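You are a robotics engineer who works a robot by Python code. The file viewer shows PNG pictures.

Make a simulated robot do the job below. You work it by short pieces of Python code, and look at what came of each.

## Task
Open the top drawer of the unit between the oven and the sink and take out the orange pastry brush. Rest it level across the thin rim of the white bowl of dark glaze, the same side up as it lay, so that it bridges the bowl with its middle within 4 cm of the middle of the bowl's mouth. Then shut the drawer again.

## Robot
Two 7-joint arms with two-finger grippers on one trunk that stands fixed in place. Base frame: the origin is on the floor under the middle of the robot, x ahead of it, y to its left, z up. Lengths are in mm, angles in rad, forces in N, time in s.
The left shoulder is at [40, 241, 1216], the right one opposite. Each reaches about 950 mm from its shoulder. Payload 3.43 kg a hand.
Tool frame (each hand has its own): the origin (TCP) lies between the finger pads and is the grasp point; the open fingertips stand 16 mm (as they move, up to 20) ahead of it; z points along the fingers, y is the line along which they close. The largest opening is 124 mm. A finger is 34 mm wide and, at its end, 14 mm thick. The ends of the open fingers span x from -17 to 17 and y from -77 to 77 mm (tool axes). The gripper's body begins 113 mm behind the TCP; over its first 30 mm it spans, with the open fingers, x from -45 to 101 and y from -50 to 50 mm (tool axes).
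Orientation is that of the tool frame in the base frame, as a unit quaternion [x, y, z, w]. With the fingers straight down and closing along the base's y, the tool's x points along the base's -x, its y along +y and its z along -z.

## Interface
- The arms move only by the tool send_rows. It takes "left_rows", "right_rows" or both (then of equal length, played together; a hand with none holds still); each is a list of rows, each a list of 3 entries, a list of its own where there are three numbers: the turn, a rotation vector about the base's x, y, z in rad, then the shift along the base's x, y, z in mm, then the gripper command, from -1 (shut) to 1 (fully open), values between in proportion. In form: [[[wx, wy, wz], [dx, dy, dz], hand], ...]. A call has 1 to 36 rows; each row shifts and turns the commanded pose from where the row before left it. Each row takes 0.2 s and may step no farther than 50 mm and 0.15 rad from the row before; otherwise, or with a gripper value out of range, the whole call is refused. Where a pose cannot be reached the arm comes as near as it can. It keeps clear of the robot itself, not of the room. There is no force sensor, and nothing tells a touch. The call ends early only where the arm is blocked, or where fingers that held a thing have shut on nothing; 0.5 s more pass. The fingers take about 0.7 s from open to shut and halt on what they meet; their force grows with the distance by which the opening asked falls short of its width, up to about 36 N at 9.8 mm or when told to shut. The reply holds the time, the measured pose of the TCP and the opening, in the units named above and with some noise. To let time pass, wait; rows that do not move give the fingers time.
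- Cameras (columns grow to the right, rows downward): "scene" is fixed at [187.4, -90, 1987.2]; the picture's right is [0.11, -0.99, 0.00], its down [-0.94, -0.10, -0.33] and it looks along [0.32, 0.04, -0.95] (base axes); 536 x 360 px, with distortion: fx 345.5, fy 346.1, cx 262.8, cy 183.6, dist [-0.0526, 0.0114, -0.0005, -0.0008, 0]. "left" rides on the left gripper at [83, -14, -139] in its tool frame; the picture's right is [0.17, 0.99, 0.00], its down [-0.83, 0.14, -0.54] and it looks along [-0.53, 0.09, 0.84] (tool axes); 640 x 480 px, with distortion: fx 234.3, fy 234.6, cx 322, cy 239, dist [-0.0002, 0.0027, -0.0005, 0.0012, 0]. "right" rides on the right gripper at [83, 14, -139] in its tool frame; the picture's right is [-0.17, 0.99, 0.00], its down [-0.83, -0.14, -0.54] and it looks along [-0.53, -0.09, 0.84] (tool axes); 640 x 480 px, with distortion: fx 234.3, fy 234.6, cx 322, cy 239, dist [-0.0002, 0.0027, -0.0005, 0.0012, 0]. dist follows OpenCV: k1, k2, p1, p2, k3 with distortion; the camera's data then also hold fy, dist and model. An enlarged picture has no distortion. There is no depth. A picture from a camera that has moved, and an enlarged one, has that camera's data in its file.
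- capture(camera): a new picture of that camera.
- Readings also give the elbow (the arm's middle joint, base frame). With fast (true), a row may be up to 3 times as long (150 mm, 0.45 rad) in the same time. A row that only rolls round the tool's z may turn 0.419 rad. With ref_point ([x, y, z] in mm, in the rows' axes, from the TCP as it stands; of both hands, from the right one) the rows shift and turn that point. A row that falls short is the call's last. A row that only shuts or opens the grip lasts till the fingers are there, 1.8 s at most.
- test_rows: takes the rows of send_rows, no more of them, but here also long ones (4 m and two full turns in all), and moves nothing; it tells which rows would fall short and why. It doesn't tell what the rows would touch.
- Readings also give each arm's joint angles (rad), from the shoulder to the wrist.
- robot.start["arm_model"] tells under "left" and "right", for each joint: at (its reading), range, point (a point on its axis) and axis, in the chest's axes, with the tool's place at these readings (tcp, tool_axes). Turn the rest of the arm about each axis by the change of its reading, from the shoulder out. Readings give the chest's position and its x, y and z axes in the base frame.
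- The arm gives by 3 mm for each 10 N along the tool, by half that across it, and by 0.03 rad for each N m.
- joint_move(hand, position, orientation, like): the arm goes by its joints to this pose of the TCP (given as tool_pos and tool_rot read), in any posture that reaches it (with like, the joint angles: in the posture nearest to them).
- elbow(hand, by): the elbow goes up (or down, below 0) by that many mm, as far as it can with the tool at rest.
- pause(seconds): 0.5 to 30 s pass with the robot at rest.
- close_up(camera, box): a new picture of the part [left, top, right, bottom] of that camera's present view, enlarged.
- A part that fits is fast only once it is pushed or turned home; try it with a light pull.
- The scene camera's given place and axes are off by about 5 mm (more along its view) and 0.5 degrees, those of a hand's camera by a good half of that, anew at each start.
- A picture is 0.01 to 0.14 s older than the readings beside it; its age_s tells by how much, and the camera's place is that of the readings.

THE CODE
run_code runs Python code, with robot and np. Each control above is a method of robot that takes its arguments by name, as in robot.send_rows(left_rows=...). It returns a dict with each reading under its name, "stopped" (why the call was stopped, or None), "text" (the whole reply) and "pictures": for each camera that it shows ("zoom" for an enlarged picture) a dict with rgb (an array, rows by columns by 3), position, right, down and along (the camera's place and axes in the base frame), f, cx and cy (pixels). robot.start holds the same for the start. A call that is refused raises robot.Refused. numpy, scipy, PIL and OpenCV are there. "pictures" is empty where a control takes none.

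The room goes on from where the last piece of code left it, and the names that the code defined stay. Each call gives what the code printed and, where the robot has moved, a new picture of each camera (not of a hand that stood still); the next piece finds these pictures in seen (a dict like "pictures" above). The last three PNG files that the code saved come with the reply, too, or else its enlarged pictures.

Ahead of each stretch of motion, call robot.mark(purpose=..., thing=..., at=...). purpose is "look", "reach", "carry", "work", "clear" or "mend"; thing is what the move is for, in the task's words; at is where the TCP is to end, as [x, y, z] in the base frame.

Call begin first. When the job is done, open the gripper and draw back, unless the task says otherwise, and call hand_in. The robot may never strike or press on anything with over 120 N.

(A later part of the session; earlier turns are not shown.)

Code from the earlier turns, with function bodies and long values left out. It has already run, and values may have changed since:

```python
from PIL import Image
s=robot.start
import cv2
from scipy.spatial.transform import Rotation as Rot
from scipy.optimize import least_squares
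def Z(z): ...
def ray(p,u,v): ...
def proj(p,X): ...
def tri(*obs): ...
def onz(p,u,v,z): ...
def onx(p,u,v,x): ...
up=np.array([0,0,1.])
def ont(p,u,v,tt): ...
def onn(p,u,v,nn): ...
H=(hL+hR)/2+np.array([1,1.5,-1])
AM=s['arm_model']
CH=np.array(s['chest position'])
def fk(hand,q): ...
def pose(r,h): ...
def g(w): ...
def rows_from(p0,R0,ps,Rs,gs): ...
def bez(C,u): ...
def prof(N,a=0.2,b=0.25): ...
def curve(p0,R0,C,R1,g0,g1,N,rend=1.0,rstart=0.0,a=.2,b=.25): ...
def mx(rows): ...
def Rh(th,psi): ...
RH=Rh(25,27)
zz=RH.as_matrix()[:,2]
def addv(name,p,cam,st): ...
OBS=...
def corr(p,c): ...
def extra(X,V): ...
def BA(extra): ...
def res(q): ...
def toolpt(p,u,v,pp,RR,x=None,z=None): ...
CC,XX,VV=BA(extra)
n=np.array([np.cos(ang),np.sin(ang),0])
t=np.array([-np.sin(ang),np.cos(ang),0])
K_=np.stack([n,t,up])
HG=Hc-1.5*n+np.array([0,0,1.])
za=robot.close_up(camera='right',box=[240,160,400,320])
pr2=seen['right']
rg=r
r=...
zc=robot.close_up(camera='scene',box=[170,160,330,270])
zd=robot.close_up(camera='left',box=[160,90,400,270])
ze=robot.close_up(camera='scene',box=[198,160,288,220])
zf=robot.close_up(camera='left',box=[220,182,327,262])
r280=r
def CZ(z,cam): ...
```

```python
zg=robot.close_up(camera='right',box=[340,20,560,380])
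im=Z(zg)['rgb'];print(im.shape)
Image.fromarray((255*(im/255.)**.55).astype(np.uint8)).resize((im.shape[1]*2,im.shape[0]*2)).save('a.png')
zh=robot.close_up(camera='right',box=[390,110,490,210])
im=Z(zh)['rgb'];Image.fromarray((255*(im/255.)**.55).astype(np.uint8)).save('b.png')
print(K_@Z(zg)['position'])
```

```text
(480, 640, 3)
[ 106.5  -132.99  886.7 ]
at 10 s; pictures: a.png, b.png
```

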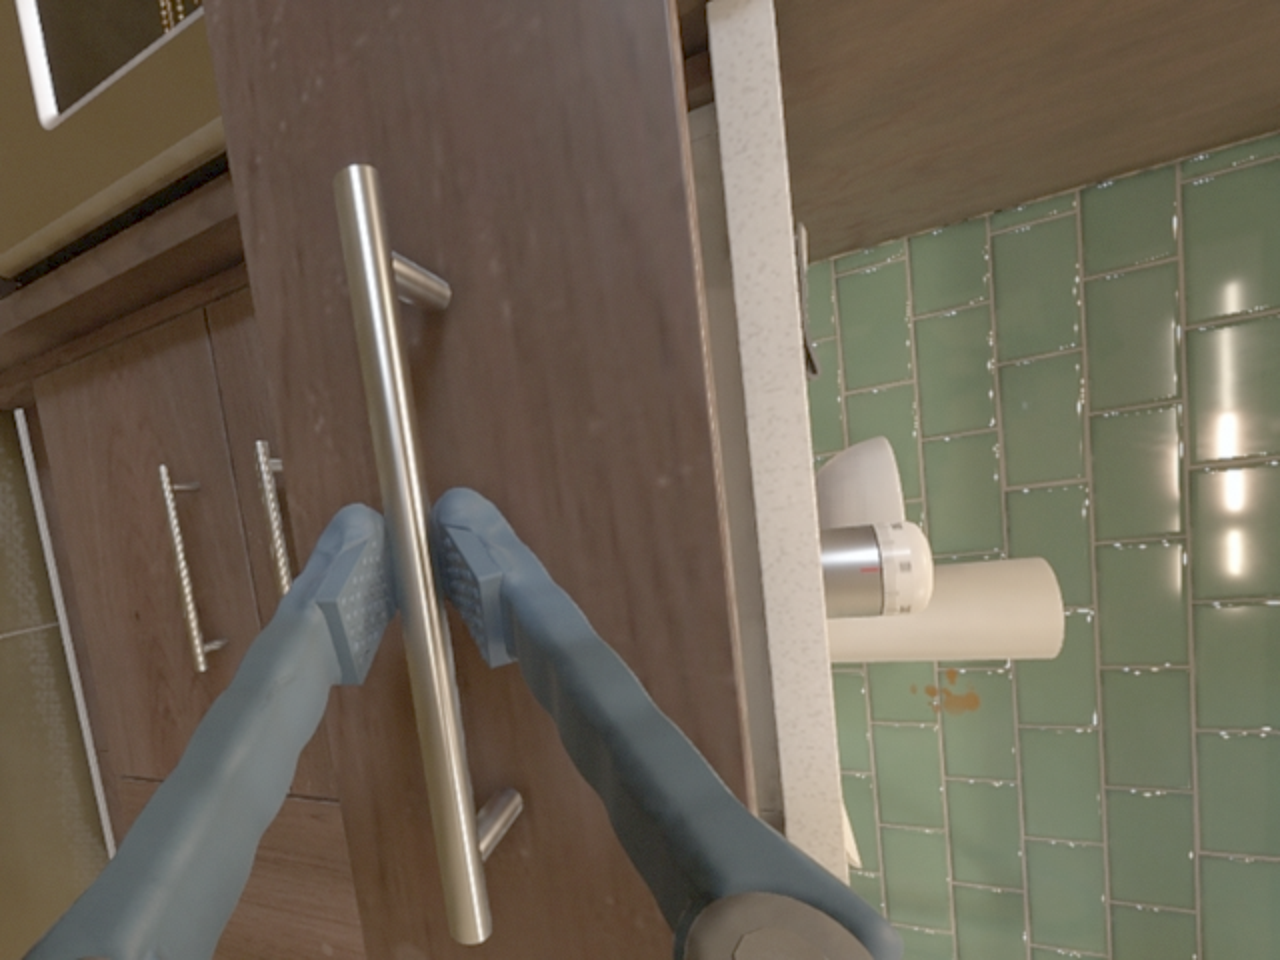

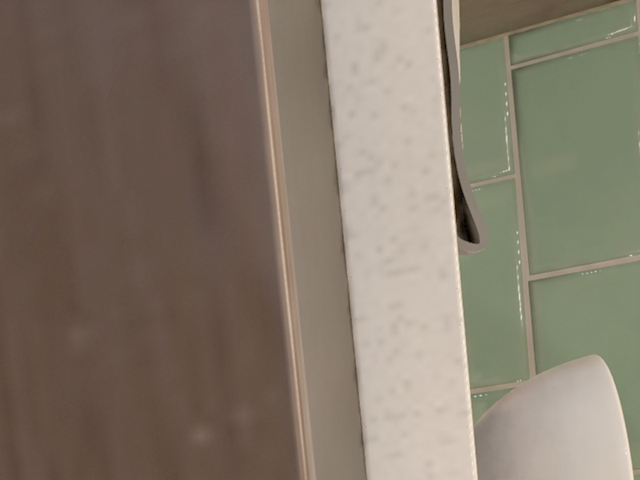

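```python
robot.mark(purpose='work',thing='top drawer',at=list(HG-385*n))
rows,ps,Rs=curve(HG-280*n,RH,[HG-385*n],RH,-1,-1,13,a=.2,b=.5);print(mx(rows))
r=robot.send_rows(right_rows=rows);print(r['text']);print(K_@(pose(r,'right')[0]-HG))
zi=robot.close_up(camera='scene',box=[205,183,295,243])
zj=robot.close_up(camera='left',box=[215,145,322,225])
```

```text
(np.float64(0.0), np.float64(11.694653872515458))
time: 13.2
left_tool_pos: [321.2, 116.7, 1224.7]
left_tool_rot: [-0.001, 1.0, -0.002, 0.0]
left_grip_width: 123.8
left_joint angles: [2.149, 0.658, -1.388, 2.119, -1.658, 2.187, -2.337]
left_elbow: [295.1, 440.9, 1390.7]
right_tool_pos: [181.2, -89.4, 807.1]
right_tool_rot: [0.376, 0.74, 0.537, 0.149]
right_grip_width: 12.3
right_joint angles: [-1.012, 0.714, -0.379, 2.388, -2.475, 0.066, -2.075]
right_elbow: [-186.5, -472.1, 1041.3]
right joints allow a turn about the tool's z of: [5.236, -1.222]
chest position: [-0.1, -0.3, 1215.2]
chest axes: [[1.0, 0.0, -0.0002], [0.0, 1.0, 0.0001], [0.0002, -0.0001, 1.0]]
[-385.13    1.32   -0.58]
at 13 s; pictures: scene, right, 045_zoom.png, 046_zoom.png
```

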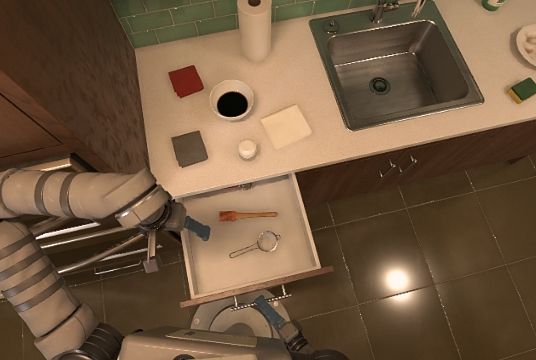

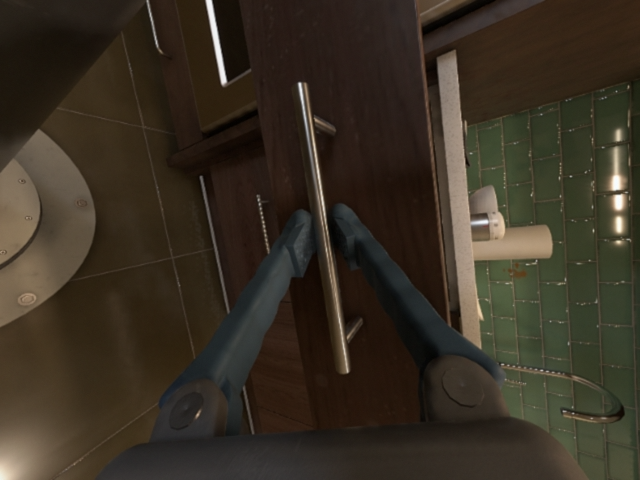

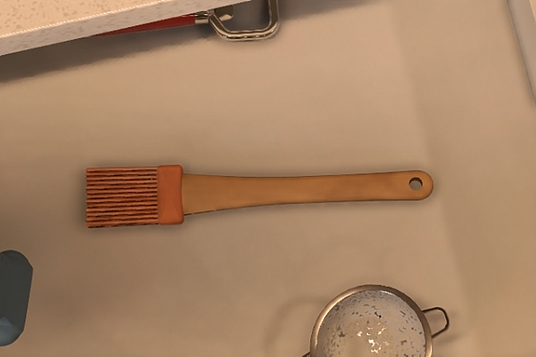

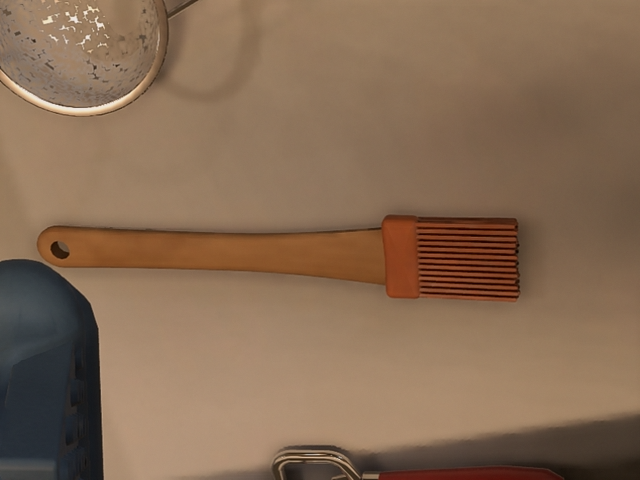

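```python
r385=r
addv('zi',Z(zi),'scene','S');addv('zj',Z(zj),'left','L0');addv('ze',Z(ze),'scene','S');addv('zf',Z(zf),'left','L0');addv('pr2',pr2,'right','R2')
OBS['hL'].append(('pr2',299.5,84));OBS['hR'].append(('pr2',343,373));OBS['h2L'].append(('pr2',177,147.5));OBS['h3L'].append(('pr2',114,180));OBS['h3R'].append(('pr2',149,330));OBS['h4L'].append(('pr2',80,197));OBS['h4R'].append(('pr2',111,321.5))
OBS['hole']=[('zi',416,183.5),('zj',60,250)]
OBS['hole0']=[('ze',415.5,157.5),('zf',114.5,241.5)]
OBS['bF']=[('zi',88,226),('zj',517,220)]
OBS['bB']=[('zi',86.5,168),('zj',519,301)]
OBS['cF']=[('zi',160,222),('zj',416,218)]
OBS['cB']=[('zi',158,166),('zj',419,298)]
def extra2(X,V):
    d=X['hole']-X['hole0']-(pose(r385,'right')[0]-pose(r280,'right')[0])@n*n
    return extra(X,V)+list(d/.7)
CC,XX,VV=BA(extra2)
for k in('hL','hR','ct','cb','hole','hole0','bF','bB','cF','cB'): print(k,XX[k],K_@XX[k])
o=least_squares(res,[800,80,980,70]);print('bowl',o.x);bw=o.x
zb_=XX['hole'][2]
E=onz(VV['zj'],38,247,zb_-2);B=onz(VV['zj'],518,260,zb_);ax=(E-B);ax[2]=0;Lb=np.linalg.norm(ax);ax/=Lb
print(E,B,Lb,np.degrees(np.arctan2(ax[1],ax[0])),(E+B)/2,K_@(E+B)/2)
for u,v0,v1 in((100,230,268),(220,235,270),(280,235,274),(330,233,279),(382,230,285),(400,218,298),(418,220,297)):
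    a=onz(VV['zj'],u,v0,zb_);b=onz(VV['zj'],u,v1,zb_);print(u,(E-(a+b)/2)@ax,np.linalg.norm(a-b))
print('timer',tri((VV['z1'],313,28),(VV['z9'],421,313)))
print('towel top',tri((VV['S'],254,2),(VV['pr1'],584,257)))
```

```text
cost 26.250931732369047 88
[[ 0.5   0.17  0.83 -0.42  0.8   1.22]
 [ 0.17 -0.35  0.85 -0.06  1.03 -0.29]
 [ 0.3  -0.45  1.66  1.   -0.61  0.74]
 [ 0.05 -0.1   0.2  -0.03  0.52 -0.14]
 [-0.81  0.19 -0.1   0.44 -0.48  0.41]
 [ 0.17 -0.73  0.5   0.55  0.49  0.31]
 [ 0.73  0.41 -0.01 -0.48 -0.32 -0.35]]
hL [515.44 128.5  806.99] [529.39 -44.   806.99]
hR [579.5  -60.46 806.74] [ 529.31 -243.52  806.74]
ct [461.52 285.84 906.38] [528.91 122.31 906.38]
cb [461.84 286.08 877.43] [529.29 122.44 877.43]
hole [ 488.06 -107.65  776.51] [ 427.56 -258.82  776.51]
hole0 [587.89 -73.39 776.6 ] [ 533.1  -258.46  776.6 ]
bF [444.13  86.   767.24] [448.2  -61.33 767.24]
bB [478.67  91.46 772.8 ] [482.67 -67.26 772.8 ]
cF [450.29  42.78 768.86] [ 440.15 -104.23  768.86]
cB [483.06  47.88 777.22] [ 472.81 -109.93  777.22]
bowl [818.56  75.23 978.29  74.23]
[ 489.08 -117.71  774.51] [458.69  88.97 776.51] 208.90399440651967 -81.63377402397838 [473.88 -14.37 775.51] [ 444.11 -165.94  775.51]
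100 27.577975380338234 17.485242525769202
220 79.4426039611792 16.018960510806423
280 105.41638670658209 17.818914019832025
330 127.10018795619965 20.992505669314415
382 149.68221093612553 25.077583907068963
400 157.49729811965977 36.47252146941755
418 165.3282735636014 35.097230834170716
timer (array([646.7 ,   0.59, 972.02]), array([0.53, 0.53]))
towel top (array([1071.17,   22.34, 1145.72]), array([0.63, 0.63]))
at 13 s; pictures: none, as the robot has not moved
```

```python
def intool(p,pp,RR):
    q=dict(p);Ri=RR.inv();q['position']=Ri.apply(p['position']-pp)
    for k in('right','down','along'): q[k]=Ri.apply(p[k])
    return q
def mirror(p):
    q=dict(p)
    for k in('position','right','down','along'): q[k]=p[k]*np.array([1,-1,1])
    return q
pt=intool(Z(za),*pose(rg,'right'));print(pt['position'])
for a,b in(((219,189),(425,157)),((188,260),(456,219)),((218,350),(464,317)),((200,154),(440,115)),((163,260),(483,212))):
    print(tri((mirror(pt),*a),(pt,*b)))
zk=robot.close_up(camera='right',box=[275,190,375,290])
zl=robot.close_up(camera='left',box=[170,0,280,82])
zm=robot.close_up(camera='scene',box=[170,205,230,250])
```

```text
[  82.96   12.92 -140.29]
(array([12.09, 23.2 , -1.21]), array([0.14, 0.14]))
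(array([ 12.26,  25.69, -28.76]), array([0.3, 0.3]))
(array([-11.43,  25.78, -28.39]), array([0.13, 0.13]))
(array([15.95, 28.45, 10.85]), array([0.23, 0.23]))
(array([ 12.25,  30.89, -27.57]), array([0.26, 0.26]))
at 13 s; pictures: 048_zoom.png, 049_zoom.png, 050_zoom.png
```

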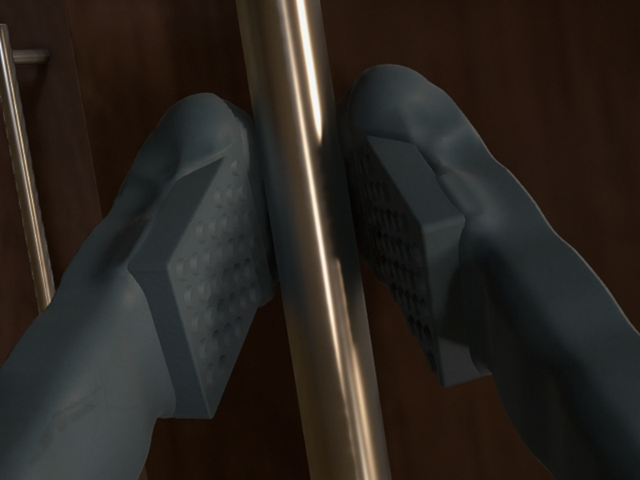

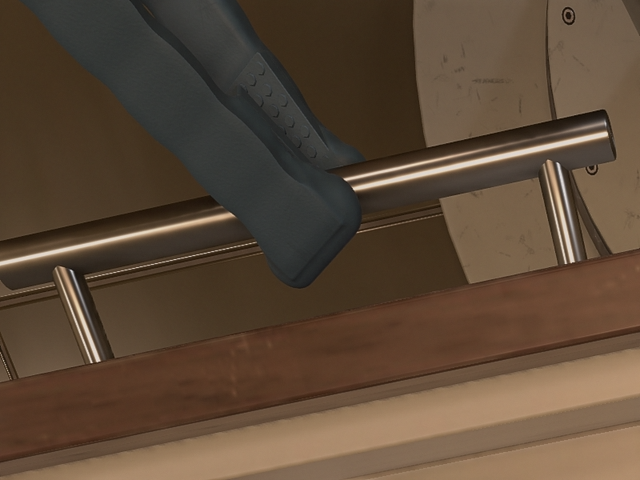

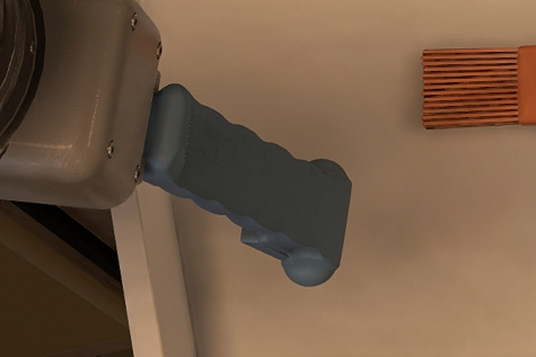

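```python
zn=robot.close_up(camera='left',box=[140,50,400,245])
zo=robot.close_up(camera='scene',box=[160,165,360,315])
for q4 in(0.035,.1,.2,.3,.5,.7,2.388,2.513):
    q=list(AM['right']['at']);q[3]=q4;p_,R_,pts=fk('right',q);print(q4,np.linalg.norm(pts[5]-pts[1]))
zp=robot.close_up(camera='left',box=[300,50,400,125])
```

```text
0.035 700.0194953572113
0.1 701.2841967265007
0.2 701.7866717482917
0.3 700.5390133534119
0.5 692.8102523766872
0.7 678.17568143106
2.388 316.8410285570187
2.513 277.3639959190872
at 13 s; pictures: 051_zoom.png, 052_zoom.png, 053_zoom.png
```

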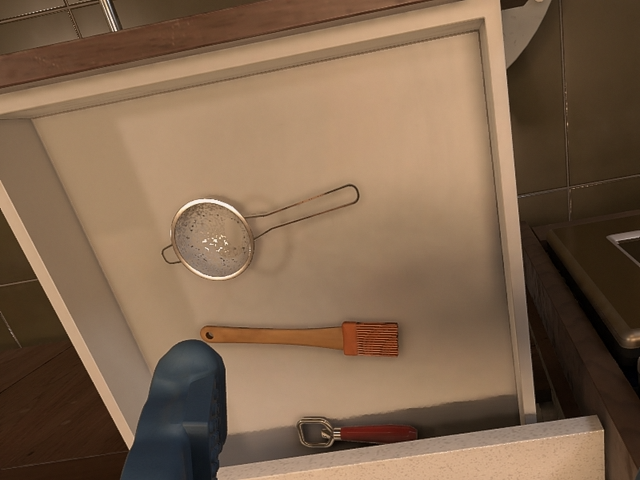

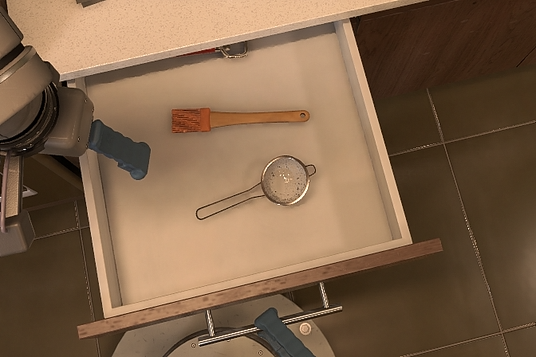

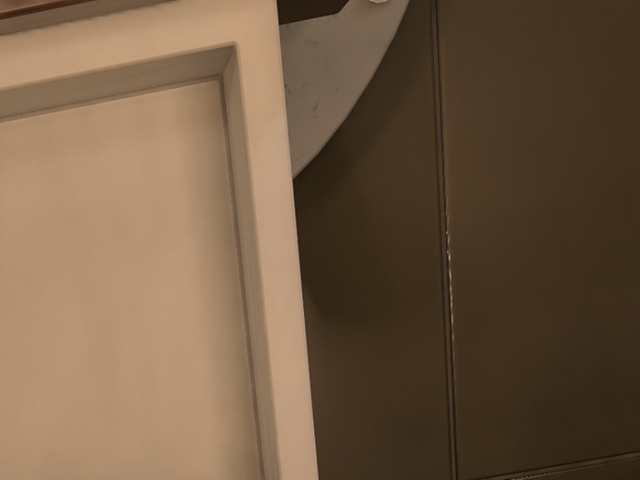

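```python
pn=CZ(zn,'left');po=CZ(zo,'scene');pp_=CZ(zp,'left')
for nm,ob in dict(innerTopFL=[(po,112,308),(pp_,236,44)],floorFL=[(po,122.5,305),(pp_,220,80)],strEnd=[(po,196,213),(pn,359,194)],strLoop=[(po,315,169),(pn,162,255)],opener=[(po,221,50),(pn,336,433)]).items():
    X,e=tri(*ob);print(nm,K_@X,e)
for zt in(846,850):
    print('top inner right',K_@onz(pn,0,178,zt),K_@onz(pn,133,436,zt),K_@onz(po,403,238,zt),K_@onz(po,340,22,zt), 'left',K_@onz(pn,485,18,zt))
for zf_ in(762,766,770):
    print('floor right',zf_,K_@onz(pn,32,120,zf_),K_@onz(pn,150,370,zf_),K_@onz(po,393,240,zf_),K_@onz(po,335,35,zf_),'left',K_@onz(pp_,220,80,zf_))
print('strainer',[K_@onz(pn,u,v,795) for u,v in((213,238),(220,280),(171,238))])
print('front top',K_@onz(po,78,326,858),K_@onz(po,79,338,858),K_@onz(po,439,238,858),K_@onz(po,443,250,858))
p_,R_,pts=fk('right',r['right_joint angles']);print(pts,p_)
```

```text
innerTopFL [213.58  55.66 843.58] [0.02 0.02]
floorFL [217.07  52.86 780.16] [1.1 1.1]
strEnd [320.47 -72.35 769.03] [0.76 0.76]
strLoop [ 336.53 -253.69  817.79] [0.62 0.62]
opener [ 558.36 -158.19  779.91] [2.55 2.55]
top inner right [ 254.74 -343.33  846.  ] [ 497.05 -344.26  846.  ] [ 214.22 -345.27  846.  ] [ 537.05 -339.96  846.  ] left [214.15  55.93 846.  ]
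top inner right [ 254.76 -340.5   850.  ] [ 495.19 -341.42  850.  ] [ 213.99 -344.58  850.  ] [ 535.68 -339.28  850.  ] left [214.48  55.67 850.  ]
floor right 762 [ 215.74 -347.97  762.  ] [ 459.12 -347.23  762.  ] [ 219.53 -344.87  762.  ] [ 546.21 -340.97  762.  ] left [215.07  54.65 762.  ]
floor right 766 [ 216.01 -345.5   766.  ] [ 457.77 -344.76  766.  ] [ 219.3  -344.23  766.  ] [ 544.91 -340.33  766.  ] left [215.35  54.43 766.  ]
floor right 770 [ 216.29 -343.03  770.  ] [ 456.43 -342.3   770.  ] [ 219.07 -343.58  770.  ] [ 543.61 -339.7   770.  ] left [215.63  54.22 770.  ]
strainer [array([ 332.2 , -211.71,  795.  ]), array([ 370.11, -219.42,  795.  ]), array([ 326.07, -250.45,  795.  ])]
front top [200.64  99.8  858.  ] [185.78 100.72 858.  ] [ 202.66 -390.46  858.  ] [ 186.36 -391.16  858.  ]
[[  39.6  -168.6  1215.2 ]
 [  39.6  -241.5  1215.2 ]
 [ -30.79 -313.41 1171.19]
 [-186.15 -472.62 1039.86]
 [-122.62 -409.04  974.76]
 [  27.57 -257.68  899.03]
 [  62.06 -220.15  878.37]] [181.12 -90.5  806.84]
at 13 s; pictures: none, as the robot has not moved
```

```python
from scipy.interpolate import CubicSpline, PchipInterpolator
def kb(a,b,c): return K_.T@np.array([a,b,c],float)
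def Rt(head,tilt):
    h=np.array([np.cos(np.radians(head)),np.sin(np.radians(head)),0]);ph=np.radians(tilt)
    z=h*np.sin(ph)-up*np.cos(ph);x=h*np.cos(ph)+up*np.sin(ph)
    return Rot.from_matrix(np.stack([x,np.cross(z,x),z],1))
def spline(W,N,a=.15,b=.2,rw=280):
    Pp=np.array([w[0] for w in W]);R0=W[0][1];rv=np.array([(w[1]*R0.inv()).as_rotvec() for w in W]);G=np.array([w[2] for w in W])
    Y=np.c_[Pp,rv*rw];sx=np.r_[0,np.cumsum(np.linalg.norm(np.diff(Y,axis=0),axis=1))]
    f=PchipInterpolator(sx,np.c_[Y,G]);uu=np.linspace(0,sx[-1],800);Q=f(uu);L=np.r_[0,np.cumsum(np.linalg.norm(np.diff(Q[:,:6],axis=0),axis=1))]
    Q=f(np.interp(prof(N,a,b)*L[-1],L,uu));ps=list(Q[:,:3]);Rs=[Rot.from_rotvec(q[3:6]/rw)*R0 for q in Q]
    return rows_from(Pp[0],R0,ps,Rs,np.clip(Q[:,6],-1,1)),ps,Rs
def cloud(w):
    c=[]
    for z in np.arange(20,-113,-6):
        f=(20-z)/133;yi=w/2*(1-f)+25*f;yo=(w/2+14)*(1-f)+55*f
        c+=[[x,sg*y,z] for x in(-17,-8,0,8,17) for y in(yi,yo) for sg in(1,-1)]
    for z in np.arange(-113,-260,-15):
        c+=[[x,y,z] for x in(-50,-25,0,25,50) for y in(-52,-26,0,26,52)]
    c+=[[x,y,z] for x in(70,110) for y in(-8,36) for z in(-120,-170)]
    return np.array(c,float)
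BOX={'front':((185,-392,725),(203,101,859)),'bar':((138,-244,800),(152,-43,814)),'postR':((145,-228,802),(186,-218,812)),'wallR':((203,-356,760),(560,-342,848)),'counter':((528,-900,876),(1200,122,908)),'strainer':((292,-256,768),(372,-172,820))}
def clear(ps,Rs,w):
    C=cloud(w);out={}
    for k,(lo,hi) in BOX.items():
        d=[np.linalg.norm(np.maximum(0,np.maximum(lo-X,X-hi)),axis=1).min() for X in((R.apply(C)+p)@K_.T for p,R in zip(ps,Rs))]
        out[k]=(round(float(min(d)),1),int(np.argmin(d)))
    return out
TILT=38;head=np.degrees(np.arctan2(-ax[1],-ax[0]));RG=Rt(head,TILT)
G=E-ax*92;G[2]=768+23;print(G,K_@G,head)
p0=HG-385*n
W=[(p0,RH,g(42)),(p0+kb(-36,-22,14),Rh(25,32),g(42)),(kb(105,-205,875),Rt(72,64),g(42)),(kb(195,-235,920),Rt(92,56),g(42)),(kb(340,-220,895),Rt(head,42),g(42)),(G+ax*14+up*45,RG,g(42))]
rows,ps,Rs=spline(W,22);print(mx(rows));print(clear(*spline(W,80)[1:],42))
print([int(np.linalg.norm(p-R.apply([0,0,245])-[40,-241,1215])) for p,R in zip(ps,Rs)])
print(robot.test_rows(right_rows=rows)['text'])
for hb in(22,35,50):
    RB=Rt(hb,TILT);PB=np.array([bw[0],bw[1],bw[2]+23])
    ex=rows_from(ps[-1],Rs[-1],[G,G+up*170,np.array([560,-10,1050.]),PB+up*40,PB],[RG,Rt(90,TILT),Rt(65,TILT),RB,RB],[g(42),-1,-1,-1,-1])
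    print(hb,np.linalg.norm(PB-RB.apply([0,0,245])-[40,-241,1215]),robot.test_rows(right_rows=rows+ex)['text'])
```

```text
[475.7  -26.69 791.  ] [ 441.87 -178.18  791.  ] 98.36622597602164
(np.float64(0.16038248232231772), np.float64(43.43504775120126))
{'front': (5.6, 0), 'bar': (9.1, 5), 'postR': (32.4, 31), 'wallR': (57.1, 79), 'counter': (45.9, 79), 'strainer': (11.7, 71)}
[314, 313, 308, 300, 293, 287, 283, 280, 278, 275, 266, 271, 286, 307, 329, 354, 383, 418, 450, 474, 490, 498]
right hand would fall short: row 10, 11, 12, 13, 18, 19, 20, 21, 22 (row 10: joint 4 at its end (1 is at the shoulder); short by 6.0 mm and 0.07 rad; another posture of the arm reaches the last pose)
22 689.7993316056833 right hand would fall short: row 10, 11, 12, 13, 18, 19, 20, 21, 22, 23, 24, 25, 26, 27 (row 10: joint 4 at its end (1 is at the shoulder); short by 6.0 mm and 0.07 rad; another posture of the arm reaches the last pose)
35 694.417358219042 right hand would fall short: row 10, 11, 12, 13, 18, 19, 20, 21, 22, 23, 24, 25, 26, 27 (row 10: joint 4 at its end (1 is at the shoulder); short by 6.0 mm and 0.07 rad; another posture of the arm reaches the last pose)
50 710.8286650457687 right hand would fall short: row 10, 11, 12, 13, 18, 19, 20, 21, 22, 23, 24, 25, 26, 27 (row 10: joint 4 at its end (1 is at the shoulder); short by 6.0 mm and 0.07 rad; no clear posture reaches the last pose from here; it does with the tool turned by [0.087, -0.454, -0.227] rad about the base axes)
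at 13 s; pictures: scene
```

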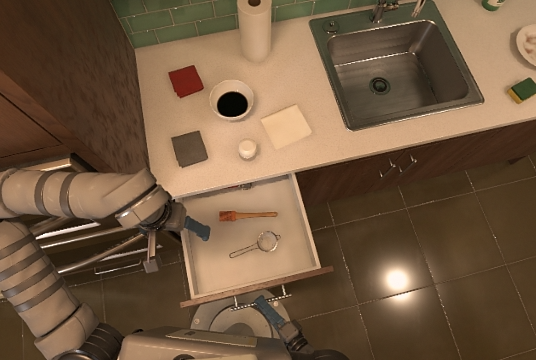

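```python
RNG=np.array(AM['right']['range'])
def jac(q):
    m=AM['right'];R=np.eye(3);p=np.zeros(3);pts=[];axs=[]
    for i in range(7):
        a=np.array(m['axis'][i]);a/=np.linalg.norm(a);c=np.array(m['point'][i])
        pts.append(R@c+p+CH);axs.append(R@a)
        Ri=cv2.Rodrigues(a*(q[i]-m['at'][i]))[0];p=R@(c-Ri@c)+p;R=R@Ri
    T=R@np.array(m['tcp'])+p+CH;pts=np.array(pts);axs=np.array(axs)
    return T,R@np.array(m['tool_axes']).T,pts,np.r_[np.cross(axs,T-pts).T/300,axs.T]
def ik(q,p,R,it=40):
    q=np.array(q,float)
    for _ in range(it):
        T,M,pts,J=jac(q);e=np.r_[(p-T)/300,(R*Rot.from_matrix(M).inv()).as_rotvec()]
        if np.linalg.norm(e)<1e-4:break
        d=J.T@np.linalg.solve(J@J.T+1e-4*np.eye(6),e);q=q+d*min(1,.3/np.abs(d).max())
    return q
def selfm(q,p,R,k=10,st=.25):
    out=[]
    for sg in(-1,1):
        qq=q.copy();prev=np.linalg.svd(jac(q)[3])[2][-1]*sg;L=[]
        for i in range(k):
            v=np.linalg.svd(jac(qq)[3])[2][-1];v*=np.sign(v@prev);prev=v;qq=ik(qq+v*st,p,R);L.append(qq)
        out=L[::-1]+[q] if sg<0 else out+L
    return out
q=np.array(r['right_joint angles'])
for i,(p,R) in enumerate(zip(ps,Rs)):
    q=ik(q,p,R);print(i+1,q,jac(q)[2][3])
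qs=np.array(rg['right_joint angles'])
print('grasp');qg=ik(qs,G,RG)
for qq in selfm(qg,G,RG,7): print(qq,jac(qq)[2][3],((qq>RNG[:,0])&(qq<RNG[:,1])).all())
print('bowl');RB=Rt(25,TILT);qb=ik(s['right_joint angles'],PB,RB)
for qq in selfm(qb,PB,RB,7): print(qq,jac(qq)[2][3],((qq>RNG[:,0])&(qq<RNG[:,1])).all())
```

```text
1 [-1.02  0.79 -0.38  2.39 -2.43  0.01 -2.04] [-171.31 -494.69 1052.3 ]
2 [-1.06  0.94 -0.39  2.4  -2.37 -0.11 -1.98] [-141.21 -531.41 1079.6 ]
3 [-1.1   1.1  -0.37  2.41 -2.28 -0.24 -1.86] [-105.31 -562.04 1108.53]
4 [-1.13  1.17 -0.33  2.44 -2.19 -0.25 -1.74] [ -85.27 -575.11 1124.46]
5 [-1.17  1.24 -0.29  2.46 -2.09 -0.26 -1.63] [ -65.7  -585.04 1137.64]
6 [-1.2   1.31 -0.25  2.48 -2.01 -0.27 -1.51] [ -42.75 -593.82 1150.27]
7 [-1.22  1.4  -0.22  2.49 -1.92 -0.3  -1.37] [ -14.07 -601.44 1163.39]
8 [-1.26  1.52 -0.18  2.5  -1.84 -0.35 -1.21] [  24.02 -606.88 1178.08]
9 [-1.29  1.69 -0.19  2.51 -1.72 -0.49 -1.04] [  85.19 -605.77 1196.31]
10 [-1.23  1.84 -0.26  2.52 -1.69 -0.59 -0.8 ] [ 133.72 -596.84 1216.79]
11 [-1.08  2.03 -0.32  2.55 -1.69 -0.63 -0.6 ] [ 190.07 -573.62 1261.92]
12 [-0.99  2.21 -0.29  2.53 -1.76 -0.65 -0.39] [ 233.63 -539.67 1307.78]
13 [-0.92  2.39 -0.24  2.48 -1.84 -0.69 -0.16] [ 266.18 -497.91 1349.51]
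14 [-0.88  2.53 -0.17  2.42 -1.88 -0.72  0.02] [ 288.39 -455.82 1380.42]
15 [-0.88  2.65 -0.09  2.35 -1.87 -0.7   0.14] [ 307.28 -417.06 1395.89]
16 [-0.9   2.76 -0.    2.27 -1.87 -0.68  0.24] [ 325.19 -376.9  1402.89]
17 [-0.93  2.87  0.06  2.17 -1.87 -0.67  0.36] [ 341.05 -336.38 1402.95]
18 [-0.97  2.97  0.1   2.04 -1.88 -0.69  0.48] [ 355.5  -300.26 1393.75]
19 [-1.03  3.05  0.13  1.93 -1.88 -0.7   0.56] [ 368.72 -272.29 1376.  ]
20 [-1.09  3.1   0.14  1.83 -1.89 -0.7   0.62] [ 377.78 -253.9  1358.74]
21 [-1.12  3.13  0.14  1.77 -1.89 -0.71  0.66] [ 383.15 -243.   1345.96]
22 [-1.14  3.14  0.15  1.74 -1.89 -0.71  0.67] [ 385.55 -238.1  1339.42]
grasp
[ 0.33  0.   -0.18  1.67 -3.27  2.37 -2.16] [ 186.36 -236.06  878.22] False
[ 0.34  0.07 -0.26  1.67 -3.12  2.27 -2.03] [ 191.21 -260.57  880.87] False
[ 0.37  0.15 -0.34  1.67 -2.97  2.16 -1.91] [ 197.46 -285.59  886.17] False
[ 0.4   0.23 -0.43  1.67 -2.82  2.05 -1.79] [ 205.19 -310.66  894.39] True
[ 0.44  0.3  -0.52  1.67 -2.68  1.93 -1.68] [ 214.42 -335.2   905.71] True
[ 0.49  0.37 -0.63  1.67 -2.54  1.81 -1.58] [ 225.05 -358.5   920.16] True
[ 0.55  0.44 -0.74  1.67 -2.41  1.69 -1.49] [ 236.89 -379.83  937.59] True
[ 0.62  0.51 -0.87  1.67 -2.29  1.56 -1.41] [ 249.68 -398.5   957.63] True
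[ 0.71  0.56 -1.    1.67 -2.16  1.44 -1.34] [ 263.06 -414.01  979.76] True
[ 0.8   0.6  -1.14  1.67 -2.05  1.32 -1.28] [ 276.72 -426.03 1003.43] True
[ 0.9   0.63 -1.29  1.67 -1.93  1.2  -1.24] [ 290.39 -434.45 1028.12] True
[ 1.01  0.65 -1.44  1.67 -1.82  1.09 -1.2 ] [ 303.85 -439.3  1053.42] True
[ 1.12  0.66 -1.59  1.67 -1.7   0.98 -1.18] [ 316.97 -440.63 1079.03] True
[ 1.22  0.65 -1.74  1.67 -1.57  0.87 -1.17] [ 329.58 -438.51 1104.63] True
[ 1.33  0.63 -1.89  1.67 -1.43  0.76 -1.18] [ 341.48 -433.06 1129.76] True
bowl
[ 1.7  -0.17 -2.2   0.54 -1.31  0.84  0.03] [ 395.66 -154.35 1242.67] True
[ 1.66 -0.15 -2.05  0.54 -1.5   0.89  0.04] [ 397.45 -159.59 1234.24] True
[ 1.63 -0.13 -1.9   0.54 -1.68  0.94  0.04] [ 398.72 -163.59 1224.81] True
[ 1.58 -0.12 -1.74  0.54 -1.86  0.99  0.03] [ 399.38 -166.13 1214.65] True
[ 1.54 -0.12 -1.58  0.54 -2.04  1.05  0.  ] [ 399.4  -167.05 1204.04] True
[ 1.5  -0.12 -1.42  0.54 -2.21  1.11 -0.03] [ 398.75 -166.27 1193.3 ] True
[ 1.45 -0.13 -1.25  0.54 -2.38  1.16 -0.07] [ 397.41 -163.75 1182.79] True
[ 1.41 -0.15 -1.09  0.54 -2.55  1.21 -0.12] [ 395.42 -159.52 1172.82] True
[ 1.37 -0.17 -0.92  0.54 -2.72  1.26 -0.17] [ 392.81 -153.64 1163.75] True
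[ 1.34 -0.2  -0.76  0.54 -2.88  1.3  -0.23] [ 389.66 -146.27 1155.88] False
[ 1.31 -0.24 -0.59  0.54 -3.05  1.33 -0.29] [ 386.03 -137.6  1149.52] False
[ 1.29 -0.28 -0.42  0.54 -3.21  1.35 -0.35] [ 382.05 -127.88 1144.91] False
[ 1.27 -0.33 -0.24  0.54 -3.37  1.37 -0.41] [ 377.85 -117.42 1142.29] False
[ 1.26 -0.37 -0.06  0.54 -3.53  1.37 -0.47] [ 373.57 -106.59 1141.78] False
[ 1.26 -0.42  0.12  0.54 -3.69  1.37 -0.52] [ 369.38  -95.81 1143.46] False
at 13 s; pictures: none, as the robot has not moved
```

```python
TILT=40;RG=Rt(head,TILT);PRE=G+ax*14+up*45;RB=Rt(25,TILT)
c42=g(42)
CAND={
'a':[(p0,RH,c42),(p0+kb(-34,-25,12),Rh(25,36),c42),(kb(105,-215,865),Rt(85,64),c42),(kb(195,-240,915),Rt(100,58),c42),(kb(340,-220,895),Rt(head,45),c42),(PRE,RG,c42)],
'b':[(p0,RH,c42),(p0+kb(-34,-25,10),Rh(25,38),c42),(kb(110,-205,855),Rt(90,66),c42),(kb(195,-215,915),Rt(102,66),c42),(kb(340,-205,895),Rt(head,50),c42),(PRE,RG,c42)],
'c':[(p0,RH,c42),(p0+kb(-36,-15,14),Rh(20,32),c42),(kb(110,-175,875),Rh(5,45),c42),(kb(200,-190,925),Rt(80,80),c42),(kb(345,-195,900),Rt(92,56),c42),(PRE,RG,c42)],
}
print(RH.as_matrix(),Rt(72,64).as_matrix())
for k,W in CAND.items():
    rows,ps,Rs=spline(W,27);print(k,mx(rows));print(clear(*spline(W,80)[1:],42))
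    print([int(np.linalg.norm(p-R.apply([0,0,245])-[40,-241,1215])) for p,R in zip(ps,Rs)])
    ex=rows_from(ps[-1],Rs[-1],[G,G+up*170,np.array([560,-10,1050.]),PB+up*40,PB],[RG,Rt(90,TILT),Rt(65,TILT),RB,RB],[g(42),-1,-1,-1,-1])
    print(robot.test_rows(right_rows=rows+ex)['text'])
```

```text
[[-0.67  0.4   0.62]
 [ 0.71  0.13  0.69]
 [ 0.19  0.91 -0.38]] [[ 0.14  0.95  0.28]
 [ 0.42 -0.31  0.85]
 [ 0.9   0.   -0.44]]
a (np.float64(0.126822917613616), np.float64(34.15481963363217))
{'front': (5.3, 0), 'bar': (8.5, 6), 'postR': (21.9, 33), 'wallR': (52.9, 79), 'counter': (46.3, 79), 'strainer': (12.3, 71)}
[316, 317, 320, 319, 313, 308, 303, 301, 299, 300, 302, 305, 303, 301, 307, 320, 338, 353, 365, 379, 397, 421, 447, 467, 484, 495, 500]
right hand would fall short: row 23, 24, 25, 26, 27, 28, 29, 30, 31, 32 (row 23: joint 2, 5 at its end (1 is at the shoulder); short by 30.0 mm and 0.035 rad; another posture of the arm reaches the last pose)
b (np.float64(0.12743924999638026), np.float64(32.505054824433195))
{'front': (5.1, 0), 'bar': (7.4, 7), 'postR': (17.7, 34), 'wallR': (52.3, 43), 'counter': (46.3, 79), 'strainer': (12.5, 71)}
[316, 318, 323, 326, 321, 316, 313, 311, 311, 313, 317, 321, 323, 322, 328, 340, 357, 368, 378, 389, 405, 426, 449, 469, 484, 495, 500]
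right hand would fall short: row 11, 12, 13, 14, 15, 16, 17, 18, 19, 20, 21, 22, 23, 24, 25, 26, 27, 28, 29, 30, 31, 32 (row 11: joint 5 at its end (1 is at the shoulder); short by 3.0 mm and 0.105 rad; another posture of the arm reaches the last pose)
c (np.float64(0.14471523999712024), np.float64(31.898233727573714))
{'front': (6.1, 0), 'bar': (8.5, 4), 'postR': (46.3, 14), 'wallR': (52.9, 79), 'counter': (46.3, 79), 'strainer': (14.6, 71)}
[318, 323, 330, 336, 340, 341, 333, 324, 316, 310, 305, 302, 301, 303, 308, 315, 325, 336, 350, 369, 392, 418, 445, 467, 484, 495, 500]
right hand would fall short: row 23, 24, 25, 26, 27, 28, 29, 30, 31, 32 (row 23: joint 3, 5 at its end (1 is at the shoulder); short by 19.0 mm and 0.052 rad; another posture of the arm reaches the last pose)
at 13 s; pictures: scene
```

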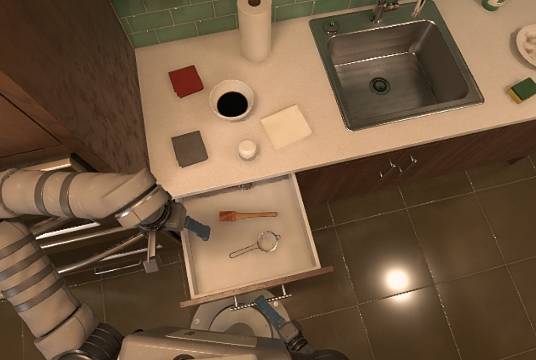

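```python
def sim(q,ps,Rs):
    out=[];q=np.array(q,float)
    for p,R in zip(ps,Rs): q=ik(q,p,R,it=8);out.append(q)
    return np.array(out)
pS,RS=pose(s,'right');_,a_,b_=curve(pS,RS,[H-zz*170,H-zz*60],RH,1,1,48,rend=.95)
print(sim(s['right_joint angles'],a_,b_)[-1],[0.195,0.565,-0.747,2.03,-2.812,0.651,-1.471])
_,a_,b_=curve(HG,RH,[HG-280*n],RH,1,1,48);print(sim(rg['right_joint angles'],a_,b_)[-1],r280['right_joint angles'])
_,a_,b_=curve(HG-280*n,RH,[HG-385*n],RH,1,1,48);print(sim(r280['right_joint angles'],a_,b_)[-1],r385['right_joint angles'])
q0=ik(r385['right_joint angles'],p0,RH)
qg=ik([0.8,0.6,-1.14,1.67,-2.05,1.32,-1.28],PRE,RG)
for u in np.linspace(0,1,9):
    T,M,pts,J=jac(q0+(qg-q0)*u);print(K_@T,np.degrees(np.arctan2(M[1,2],M[0,2])).round(),np.degrees(np.arccos(-M[2,2])).round(),M[:,1],K_@pts[5])
```

```text
[ 0.44  0.72 -1.07  2.03 -3.1   0.54 -0.92] [0.195, 0.565, -0.747, 2.03, -2.812, 0.651, -1.471]
[-0.57  0.71 -0.56  2.35 -3.08  0.35 -1.42] [-0.689, 0.511, -0.38, 2.349, -2.601, 0.463, -2.079]
[-1.01  0.72 -0.38  2.39 -2.47  0.07 -2.07] [-1.012, 0.714, -0.379, 2.388, -2.475, 0.066, -2.075]
[ 142.97 -144.21  807.68] 48.0 68.0 [0.4  0.13 0.91] [ -55.36 -254.57  899.94]
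[ 179.58 -131.89  777.98] 54.0 66.0 [0.53 0.07 0.85] [  -4.16 -260.71  876.32]
[ 218.5  -121.62  756.95] 60.0 65.0 [0.64 0.05 0.76] [  53.14 -268.66  862.12]
[ 258.17 -115.67  744.76] 67.0 62.0 [0.75 0.06 0.66] [ 114.64 -278.34  858.62]
[ 297.55 -115.98  741.6 ] 74.0 59.0 [0.83 0.1  0.54] [ 178.32 -289.63  866.73]
[ 336.01 -123.89  748.01] 81.0 55.0 [0.9  0.15 0.41] [ 242.03 -302.37  887.08]
[ 373.05 -139.82  764.98] 87.0 51.0 [0.94 0.18 0.27] [ 303.57 -316.35  920.  ]
[ 407.93 -163.09  793.86] 93.0 45.0 [0.97 0.18 0.13] [ 360.67 -331.31  965.59]
[ 439.34 -191.95  836.  ] 98.0 40.0 [0.99 0.15 0.  ] [ 410.94 -346.88 1023.66]
at 13 s; pictures: none, as the robot has not moved
```

```python
import time
m_=AM['right'];AX=np.array(m_['axis']);AX/=np.linalg.norm(AX,axis=1)[:,None];PT=np.array(m_['point']);AT=np.array(m_['at'])
SK=np.array([[[0,-a[2],a[1]],[a[2],0,-a[0]],[-a[1],a[0],0]] for a in AX])
def fkb(Q):
    N=len(Q);R=np.tile(np.eye(3),(N,1,1));p=np.zeros((N,3));pts=[];axs=[]
    for i in range(7):
        pts.append(R@PT[i]+p+CH);axs.append(R@AX[i]);d=(Q[:,i]-AT[i])[:,None,None]
        Ri=np.eye(3)+np.sin(d)*SK[i]+(1-np.cos(d))*(SK[i]@SK[i])
        p=np.einsum('nij,nj->ni',R,PT[i]-Ri@PT[i])+p;R=R@Ri
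    T=R@np.array(m_['tcp'])+p+CH;pts=np.stack(pts,1);axs=np.stack(axs,1)
    J=np.concatenate([np.cross(axs,T[:,None]-pts)/300,axs],2).transpose(0,2,1)
    return T,R@np.array(m_['tool_axes']).T,pts,J
def sdf(X,lo,hi):
    d=np.maximum(np.array(lo)-X,X-np.array(hi));return np.linalg.norm(np.maximum(d,0),axis=-1)+np.minimum(d.max(-1),0)
CS=np.array([[x,sg*y,z] for x in(-12,12) for sg in(1,-1) for y,z in((28,13),(30,-12),(35,-45),(42,-85))]+[[x,y,z] for x in(-42,42) for y in(-44,44) for z in(-120,-180,-250)]+[[100,14,-135]],float)
pA=p0-zz*48+up*0;qA=ik(q0,pA,RH);print(qA,K_@pA)
NW=14
def pathres(x):
    Q=np.vstack([qA,x.reshape(NW,7)]);T,M,pts,J=fkb(Q)
    X=(np.einsum('nij,kj->nki',M,CS)+T[:,None])@K_.T
    X=np.concatenate([X[1:],(X[1:]+X[:-1])/2]);mg=np.tile(np.minimum(32,20+4*np.arange(NW)),2)
    e=[np.diff(Q,axis=0).ravel()*1.0,np.diff(Q,2,axis=0).ravel()*2,np.diff(T,axis=0).ravel()/100,np.diff(T,2,axis=0).ravel()/60]
    for k in('front','bar','wallR'): e.append(np.maximum(0,mg-sdf(X,*BOX[k]).min(1))/8)
    e.append(np.maximum(0,24-sdf(X,*BOX['strainer']).min(1))/8)
    e.append((np.maximum(0,np.maximum(RNG[:,0]+.08-Q,Q-RNG[:,1]+.06))[1:]*20).ravel())
    Jm=fkb((Q[1:]+Q[:-1])/2)[3];dq=np.diff(Q,axis=0)[:,:,None]
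    e.append(((dq-np.linalg.pinv(Jm)@Jm@dq)*6).ravel())
    e+=[(T[-1]-PRE)/3,(RG*Rot.from_matrix(M[-1]).inv()).as_rotvec()*50]
    return np.concatenate(e)
ini=[(kb(105,-175,850),Rh(12,27)),(kb(115,-175,900),Rh(2,27)),(kb(150,-175,925),Rh(0,27)),(kb(190,-175,930),Rh(0,28))]
Qi=[];q=qA
for p,R in ini: q=ik(q,p,R);Qi.append(q)
Qi+=[q+(qg-q)*u for u in np.linspace(.1,1,10)]
t0=time.time();o=least_squares(pathres,np.array(Qi).ravel(),max_nfev=80);print(time.time()-t0,o.cost)
QP=np.vstack([qA,o.x.reshape(NW,7)]);T,M,pts,J=fkb(QP)
for q,a,b in zip(QP,T,M): print(q,(K_@a).round(),np.degrees(np.arctan2(b[1,2],b[0,2])).round(),np.degrees(np.arccos(-b[2,2])).round())
```

```text
[-1.18  0.87 -0.3   2.43 -2.4  -0.12 -2.01] [ 104.13 -165.84  825.76]
5.307254791259766 16.41603948925793
[-1.18  0.87 -0.3   2.43 -2.4  -0.12 -2.01] [ 104. -166.  826.] 48.0 68.0
[-1.08  1.   -0.41  2.42 -2.43 -0.34 -1.94] [ 121. -162.  864.] 50.0 78.0
[-1.    1.   -0.43  2.43 -2.44 -0.46 -1.89] [ 150. -169.  901.] 48.0 87.0
[-0.9   0.92 -0.43  2.45 -2.41 -0.45 -1.86] [ 188. -179.  930.] 44.0 92.0
[-0.77  0.83 -0.43  2.46 -2.35 -0.34 -1.83] [ 232. -185.  948.] 41.0 95.0
[-0.6   0.78 -0.45  2.44 -2.3  -0.18 -1.78] [ 275. -181.  956.] 43.0 95.0
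[-0.4   0.78 -0.52  2.41 -2.25 -0.03 -1.73] [ 309. -166.  956.] 49.0 94.0
[-0.28  0.76 -0.63  2.37 -2.14  0.09 -1.62] [ 315. -129.  938.] 55.0 91.0
[-0.17  0.7  -0.72  2.25 -1.98  0.31 -1.49] [314. -89. 875.] 65.0 82.0
[ 0.25  0.68 -0.86  2.07 -1.92  0.78 -1.48] [358. -82. 853.] 83.0 69.0
[ 0.41  0.66 -0.94  1.99 -1.95  1.03 -1.37] [351. -84. 829.] 95.0 60.0
[ 0.53  0.64 -1.    1.94 -1.99  1.18 -1.32] [362. -93. 823.] 100.0 54.0
[ 0.63  0.62 -1.02  1.88 -2.02  1.26 -1.31] [ 387. -112.  827.] 100.0 49.0
[ 0.71  0.62 -1.03  1.81 -2.03  1.34 -1.3 ] [ 416. -143.  833.] 100.0 45.0
[ 0.79  0.64 -1.04  1.73 -2.03  1.42 -1.31] [ 439. -192.  836.] 98.0 40.0
at 13 s; pictures: none, as the robot has not moved
```

```python
pA=kb(112,-160,826);RA=Rh(21,28);qA=ik(q0,pA,RA);print(qA)
_pr=pathres
def pathres2(x):
    Q=np.vstack([qA,x.reshape(NW,7)]);T=fkb(Q)[0]
    return np.r_[_pr(x),((T@t)+178)/wt,np.maximum(0,836-T[3:,2])/10,np.diff(T,2,axis=0).ravel()/30]
SOL={}
x0=o.x.copy()
for wt in(25,60):
    o2=least_squares(pathres2,x0,max_nfev=120);print(wt,o2.cost)
    QP=np.vstack([qA,o2.x.reshape(NW,7)]);T,M,pts,J=fkb(QP)
    for q,a,b in zip(QP,T,M): print(q,(K_@a).round(),np.degrees(np.arctan2(b[1,2],b[0,2])).round(),np.degrees(np.arccos(-b[2,2])).round())
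    W=[(p0,RH,c42)]+[(a,Rot.from_matrix(b),c42) for a,b in zip(T[:-1],M[:-1])]+[(PRE,RG,c42)];SOL[wt]=W
    rows,ps,Rs=spline(W,26,a=.12,b=.15);print(mx(rows));print(clear(*spline(W,80)[1:],42))
    ex=rows_from(ps[-1],Rs[-1],[G,G+up*170,np.array([560,-10,1050.]),PB+up*40,PB],[RG,Rt(90,TILT),Rt(65,TILT),RB,RB],[g(42),-1,-1,-1,-1])
    print(robot.test_rows(right_rows=rows+ex)['text'])
```

```text
[-1.09  0.91 -0.4   2.39 -2.37 -0.22 -2.01]
25 2.077237570958699
[-1.09  0.91 -0.4   2.39 -2.37 -0.22 -2.01] [ 112. -160.  826.] 48.0 72.0
[-1.07  1.07 -0.42  2.42 -2.26 -0.36 -1.77] [ 115. -170.  854.] 51.0 75.0
[-1.03  1.15 -0.46  2.44 -2.21 -0.46 -1.57] [ 126. -176.  878.] 51.0 79.0
[-0.95  1.18 -0.5   2.45 -2.19 -0.52 -1.4 ] [ 142. -178.  899.] 51.0 84.0
[-0.84  1.18 -0.54  2.45 -2.19 -0.52 -1.26] [ 164. -179.  915.] 51.0 87.0
[-0.71  1.17 -0.58  2.45 -2.2  -0.46 -1.16] [ 189. -178.  923.] 53.0 88.0
[-0.56  1.17 -0.6   2.45 -2.19 -0.34 -1.08] [ 217. -178.  927.] 55.0 87.0
[-0.39  1.16 -0.63  2.45 -2.18 -0.16 -1.03] [ 246. -178.  926.] 59.0 84.0
[-0.21  1.14 -0.67  2.44 -2.15  0.07 -1.  ] [ 275. -178.  922.] 62.0 78.0
[-0.01  1.09 -0.72  2.4  -2.11  0.3  -1.  ] [ 304. -178.  914.] 65.0 73.0
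[ 0.18  1.03 -0.78  2.33 -2.06  0.52 -1.02] [ 333. -177.  904.] 69.0 67.0
[ 0.36  0.95 -0.84  2.23 -2.02  0.74 -1.07] [ 362. -177.  890.] 74.0 61.0
[ 0.53  0.86 -0.92  2.1  -1.99  0.95 -1.13] [ 389. -179.  874.] 80.0 54.0
[ 0.7   0.77 -1.01  1.93 -1.97  1.15 -1.2 ] [ 415. -183.  856.] 88.0 47.0
[ 0.85  0.67 -1.12  1.73 -1.97  1.35 -1.28] [ 439. -192.  836.] 98.0 40.0
(np.float64(0.10220160861489315), np.float64(26.208825632921428))
{'front': (5.5, 0), 'bar': (9.4, 12), 'postR': (50.1, 13), 'wallR': (52.9, 79), 'counter': (46.3, 79), 'strainer': (12.9, 65)}
every row is in reach
60 1.643042211209431
[-1.09  0.91 -0.4   2.39 -2.37 -0.22 -2.01] [ 112. -160.  826.] 48.0 72.0
[-1.07  1.04 -0.43  2.42 -2.26 -0.34 -1.78] [ 116. -166.  854.] 50.0 75.0
[-1.03  1.12 -0.47  2.44 -2.21 -0.45 -1.59] [ 126. -171.  878.] 50.0 79.0
[-0.95  1.15 -0.51  2.45 -2.19 -0.51 -1.42] [ 142. -175.  899.] 50.0 84.0
[-0.85  1.16 -0.55  2.45 -2.19 -0.52 -1.28] [ 164. -177.  915.] 51.0 87.0
[-0.72  1.16 -0.58  2.45 -2.19 -0.47 -1.18] [ 189. -178.  923.] 52.0 89.0
[-0.57  1.16 -0.6   2.45 -2.19 -0.34 -1.1 ] [ 217. -178.  927.] 55.0 88.0
[-0.4   1.16 -0.63  2.46 -2.17 -0.16 -1.04] [ 246. -178.  926.] 58.0 84.0
[-0.21  1.14 -0.66  2.44 -2.14  0.07 -1.01] [ 275. -178.  922.] 62.0 79.0
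[-0.01  1.09 -0.71  2.4  -2.1   0.3  -1.01] [ 304. -178.  915.] 65.0 73.0
[ 0.18  1.03 -0.77  2.33 -2.06  0.52 -1.03] [ 333. -178.  904.] 69.0 67.0
[ 0.36  0.95 -0.84  2.23 -2.02  0.74 -1.08] [ 361. -179.  890.] 74.0 61.0
[ 0.53  0.87 -0.92  2.1  -1.99  0.95 -1.14] [ 389. -181.  874.] 80.0 54.0
[ 0.7   0.77 -1.01  1.93 -1.97  1.16 -1.2 ] [ 415. -186.  856.] 88.0 47.0
[ 0.85  0.67 -1.12  1.73 -1.97  1.35 -1.28] [ 439. -192.  836.] 98.0 40.0
(np.float64(0.10384845329053362), np.float64(26.158809655497823))
{'front': (5.5, 0), 'bar': (9.2, 12), 'postR': (52.1, 0), 'wallR': (52.9, 79), 'counter': (46.3, 79), 'strainer': (12.6, 65)}
every row is in reach
at 13 s; pictures: scene
```

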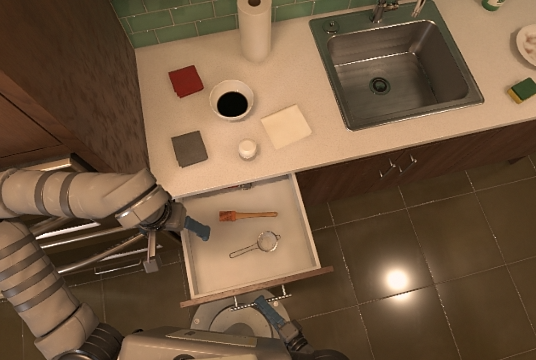

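```python
W=[(a+up*dz,b,c) for (a,b,c),dz in zip(SOL[25],[0]*8+[2,4,7,10,11,10,6,0])];WOUT=W
rows,ps,Rs=spline(W,23,a=.14,b=.15);print(mx(rows));print(clear(*spline(W,80)[1:],42))
ex=rows_from(ps[-1],Rs[-1],[G,G+up*170,np.array([560,-10,1050.]),PB+up*40,PB],[RG,Rt(90,TILT),Rt(65,TILT),RB,RB],[g(42),-1,-1,-1,-1])
tt=robot.test_rows(right_rows=rows+ex)['text'];print(tt)
if tt.startswith('every'):
    robot.mark(purpose='clear',thing='handle of the top drawer',at=list(p0))
    r=robot.send_rows(right_rows=[[[0,0,0],[0,0,0],c42]]);print(r['right_grip_width'],r['right_tool_pos'])
    tt=robot.test_rows(right_rows=rows+ex)['text'];print(tt)
    if tt.startswith('every') and r['right_grip_width']>38:
        robot.mark(purpose='reach',thing='orange pastry brush',at=list(G))
        r=robot.send_rows(right_rows=rows);print(r['text'],PRE)
```

```text
(np.float64(0.11796857504074353), np.float64(30.00901787544441))
{'front': (5.5, 0), 'bar': (9.4, 12), 'postR': (50.1, 13), 'wallR': (52.9, 79), 'counter': (46.3, 79), 'strainer': (17.7, 66)}
every row is in reach
42.1 [180.3, -87.7, 807.1]
every row is in reach
time: 19.9
left_tool_pos: [320.8, 116.8, 1224.7]
left_tool_rot: [-0.001, 1.0, -0.002, 0.0]
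left_grip_width: 123.8
left_joint angles: [2.149, 0.658, -1.389, 2.119, -1.658, 2.187, -2.337]
left_elbow: [296.9, 441.9, 1391.3]
right_tool_pos: [474.8, -40.0, 834.8]
right_tool_rot: [0.615, 0.71, 0.224, -0.259]
right_grip_width: 42.1
right_joint angles: [0.784, 0.641, -1.026, 1.74, -2.047, 1.422, -1.3]
right_elbow: [268.8, -440.3, 1011.4]
right joints allow a turn about the tool's z of: [4.712, -1.745]
chest position: [-0.4, -0.2, 1215.2]
chest axes: [[1.0, 0.0, 0.0], [0.0, 1.0, 0.0], [0.0, 0.0, 1.0]] [477.73 -40.54 836.  ]
at 20 s; pictures: scene, right
```

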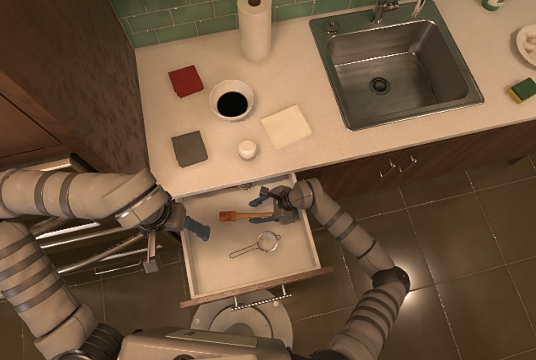

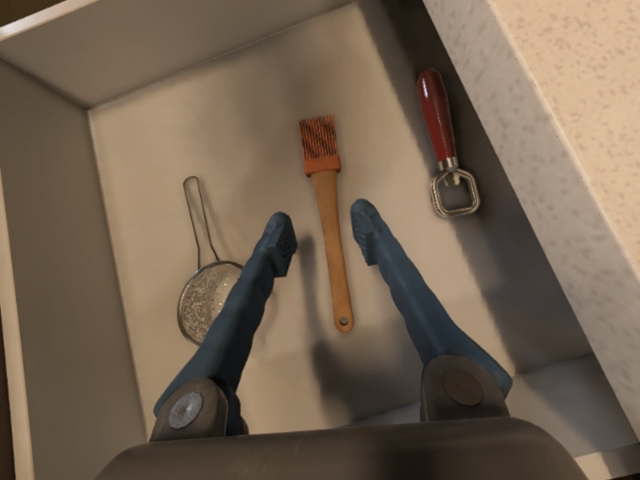

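```python
pr3=seen['right'];rpre=r
zq=robot.close_up(camera='right',box=[265,105,375,187])
zr=robot.close_up(camera='right',box=[290,265,390,340])
zs=robot.close_up(camera='right',box=[60,85,220,205])
V=corr(pr3,CC['right']);print(proj(V,[XX[k] for k in('hole','bF','bB','cF','cB')]))
```

```text
[[343.25 321.09]
 [301.54 124.86]
 [334.42 114.52]
 [306.16 163.51]
 [338.35 153.33]]
at 20 s; pictures: 071_zoom.png, 072_zoom.png, 073_zoom.png
```

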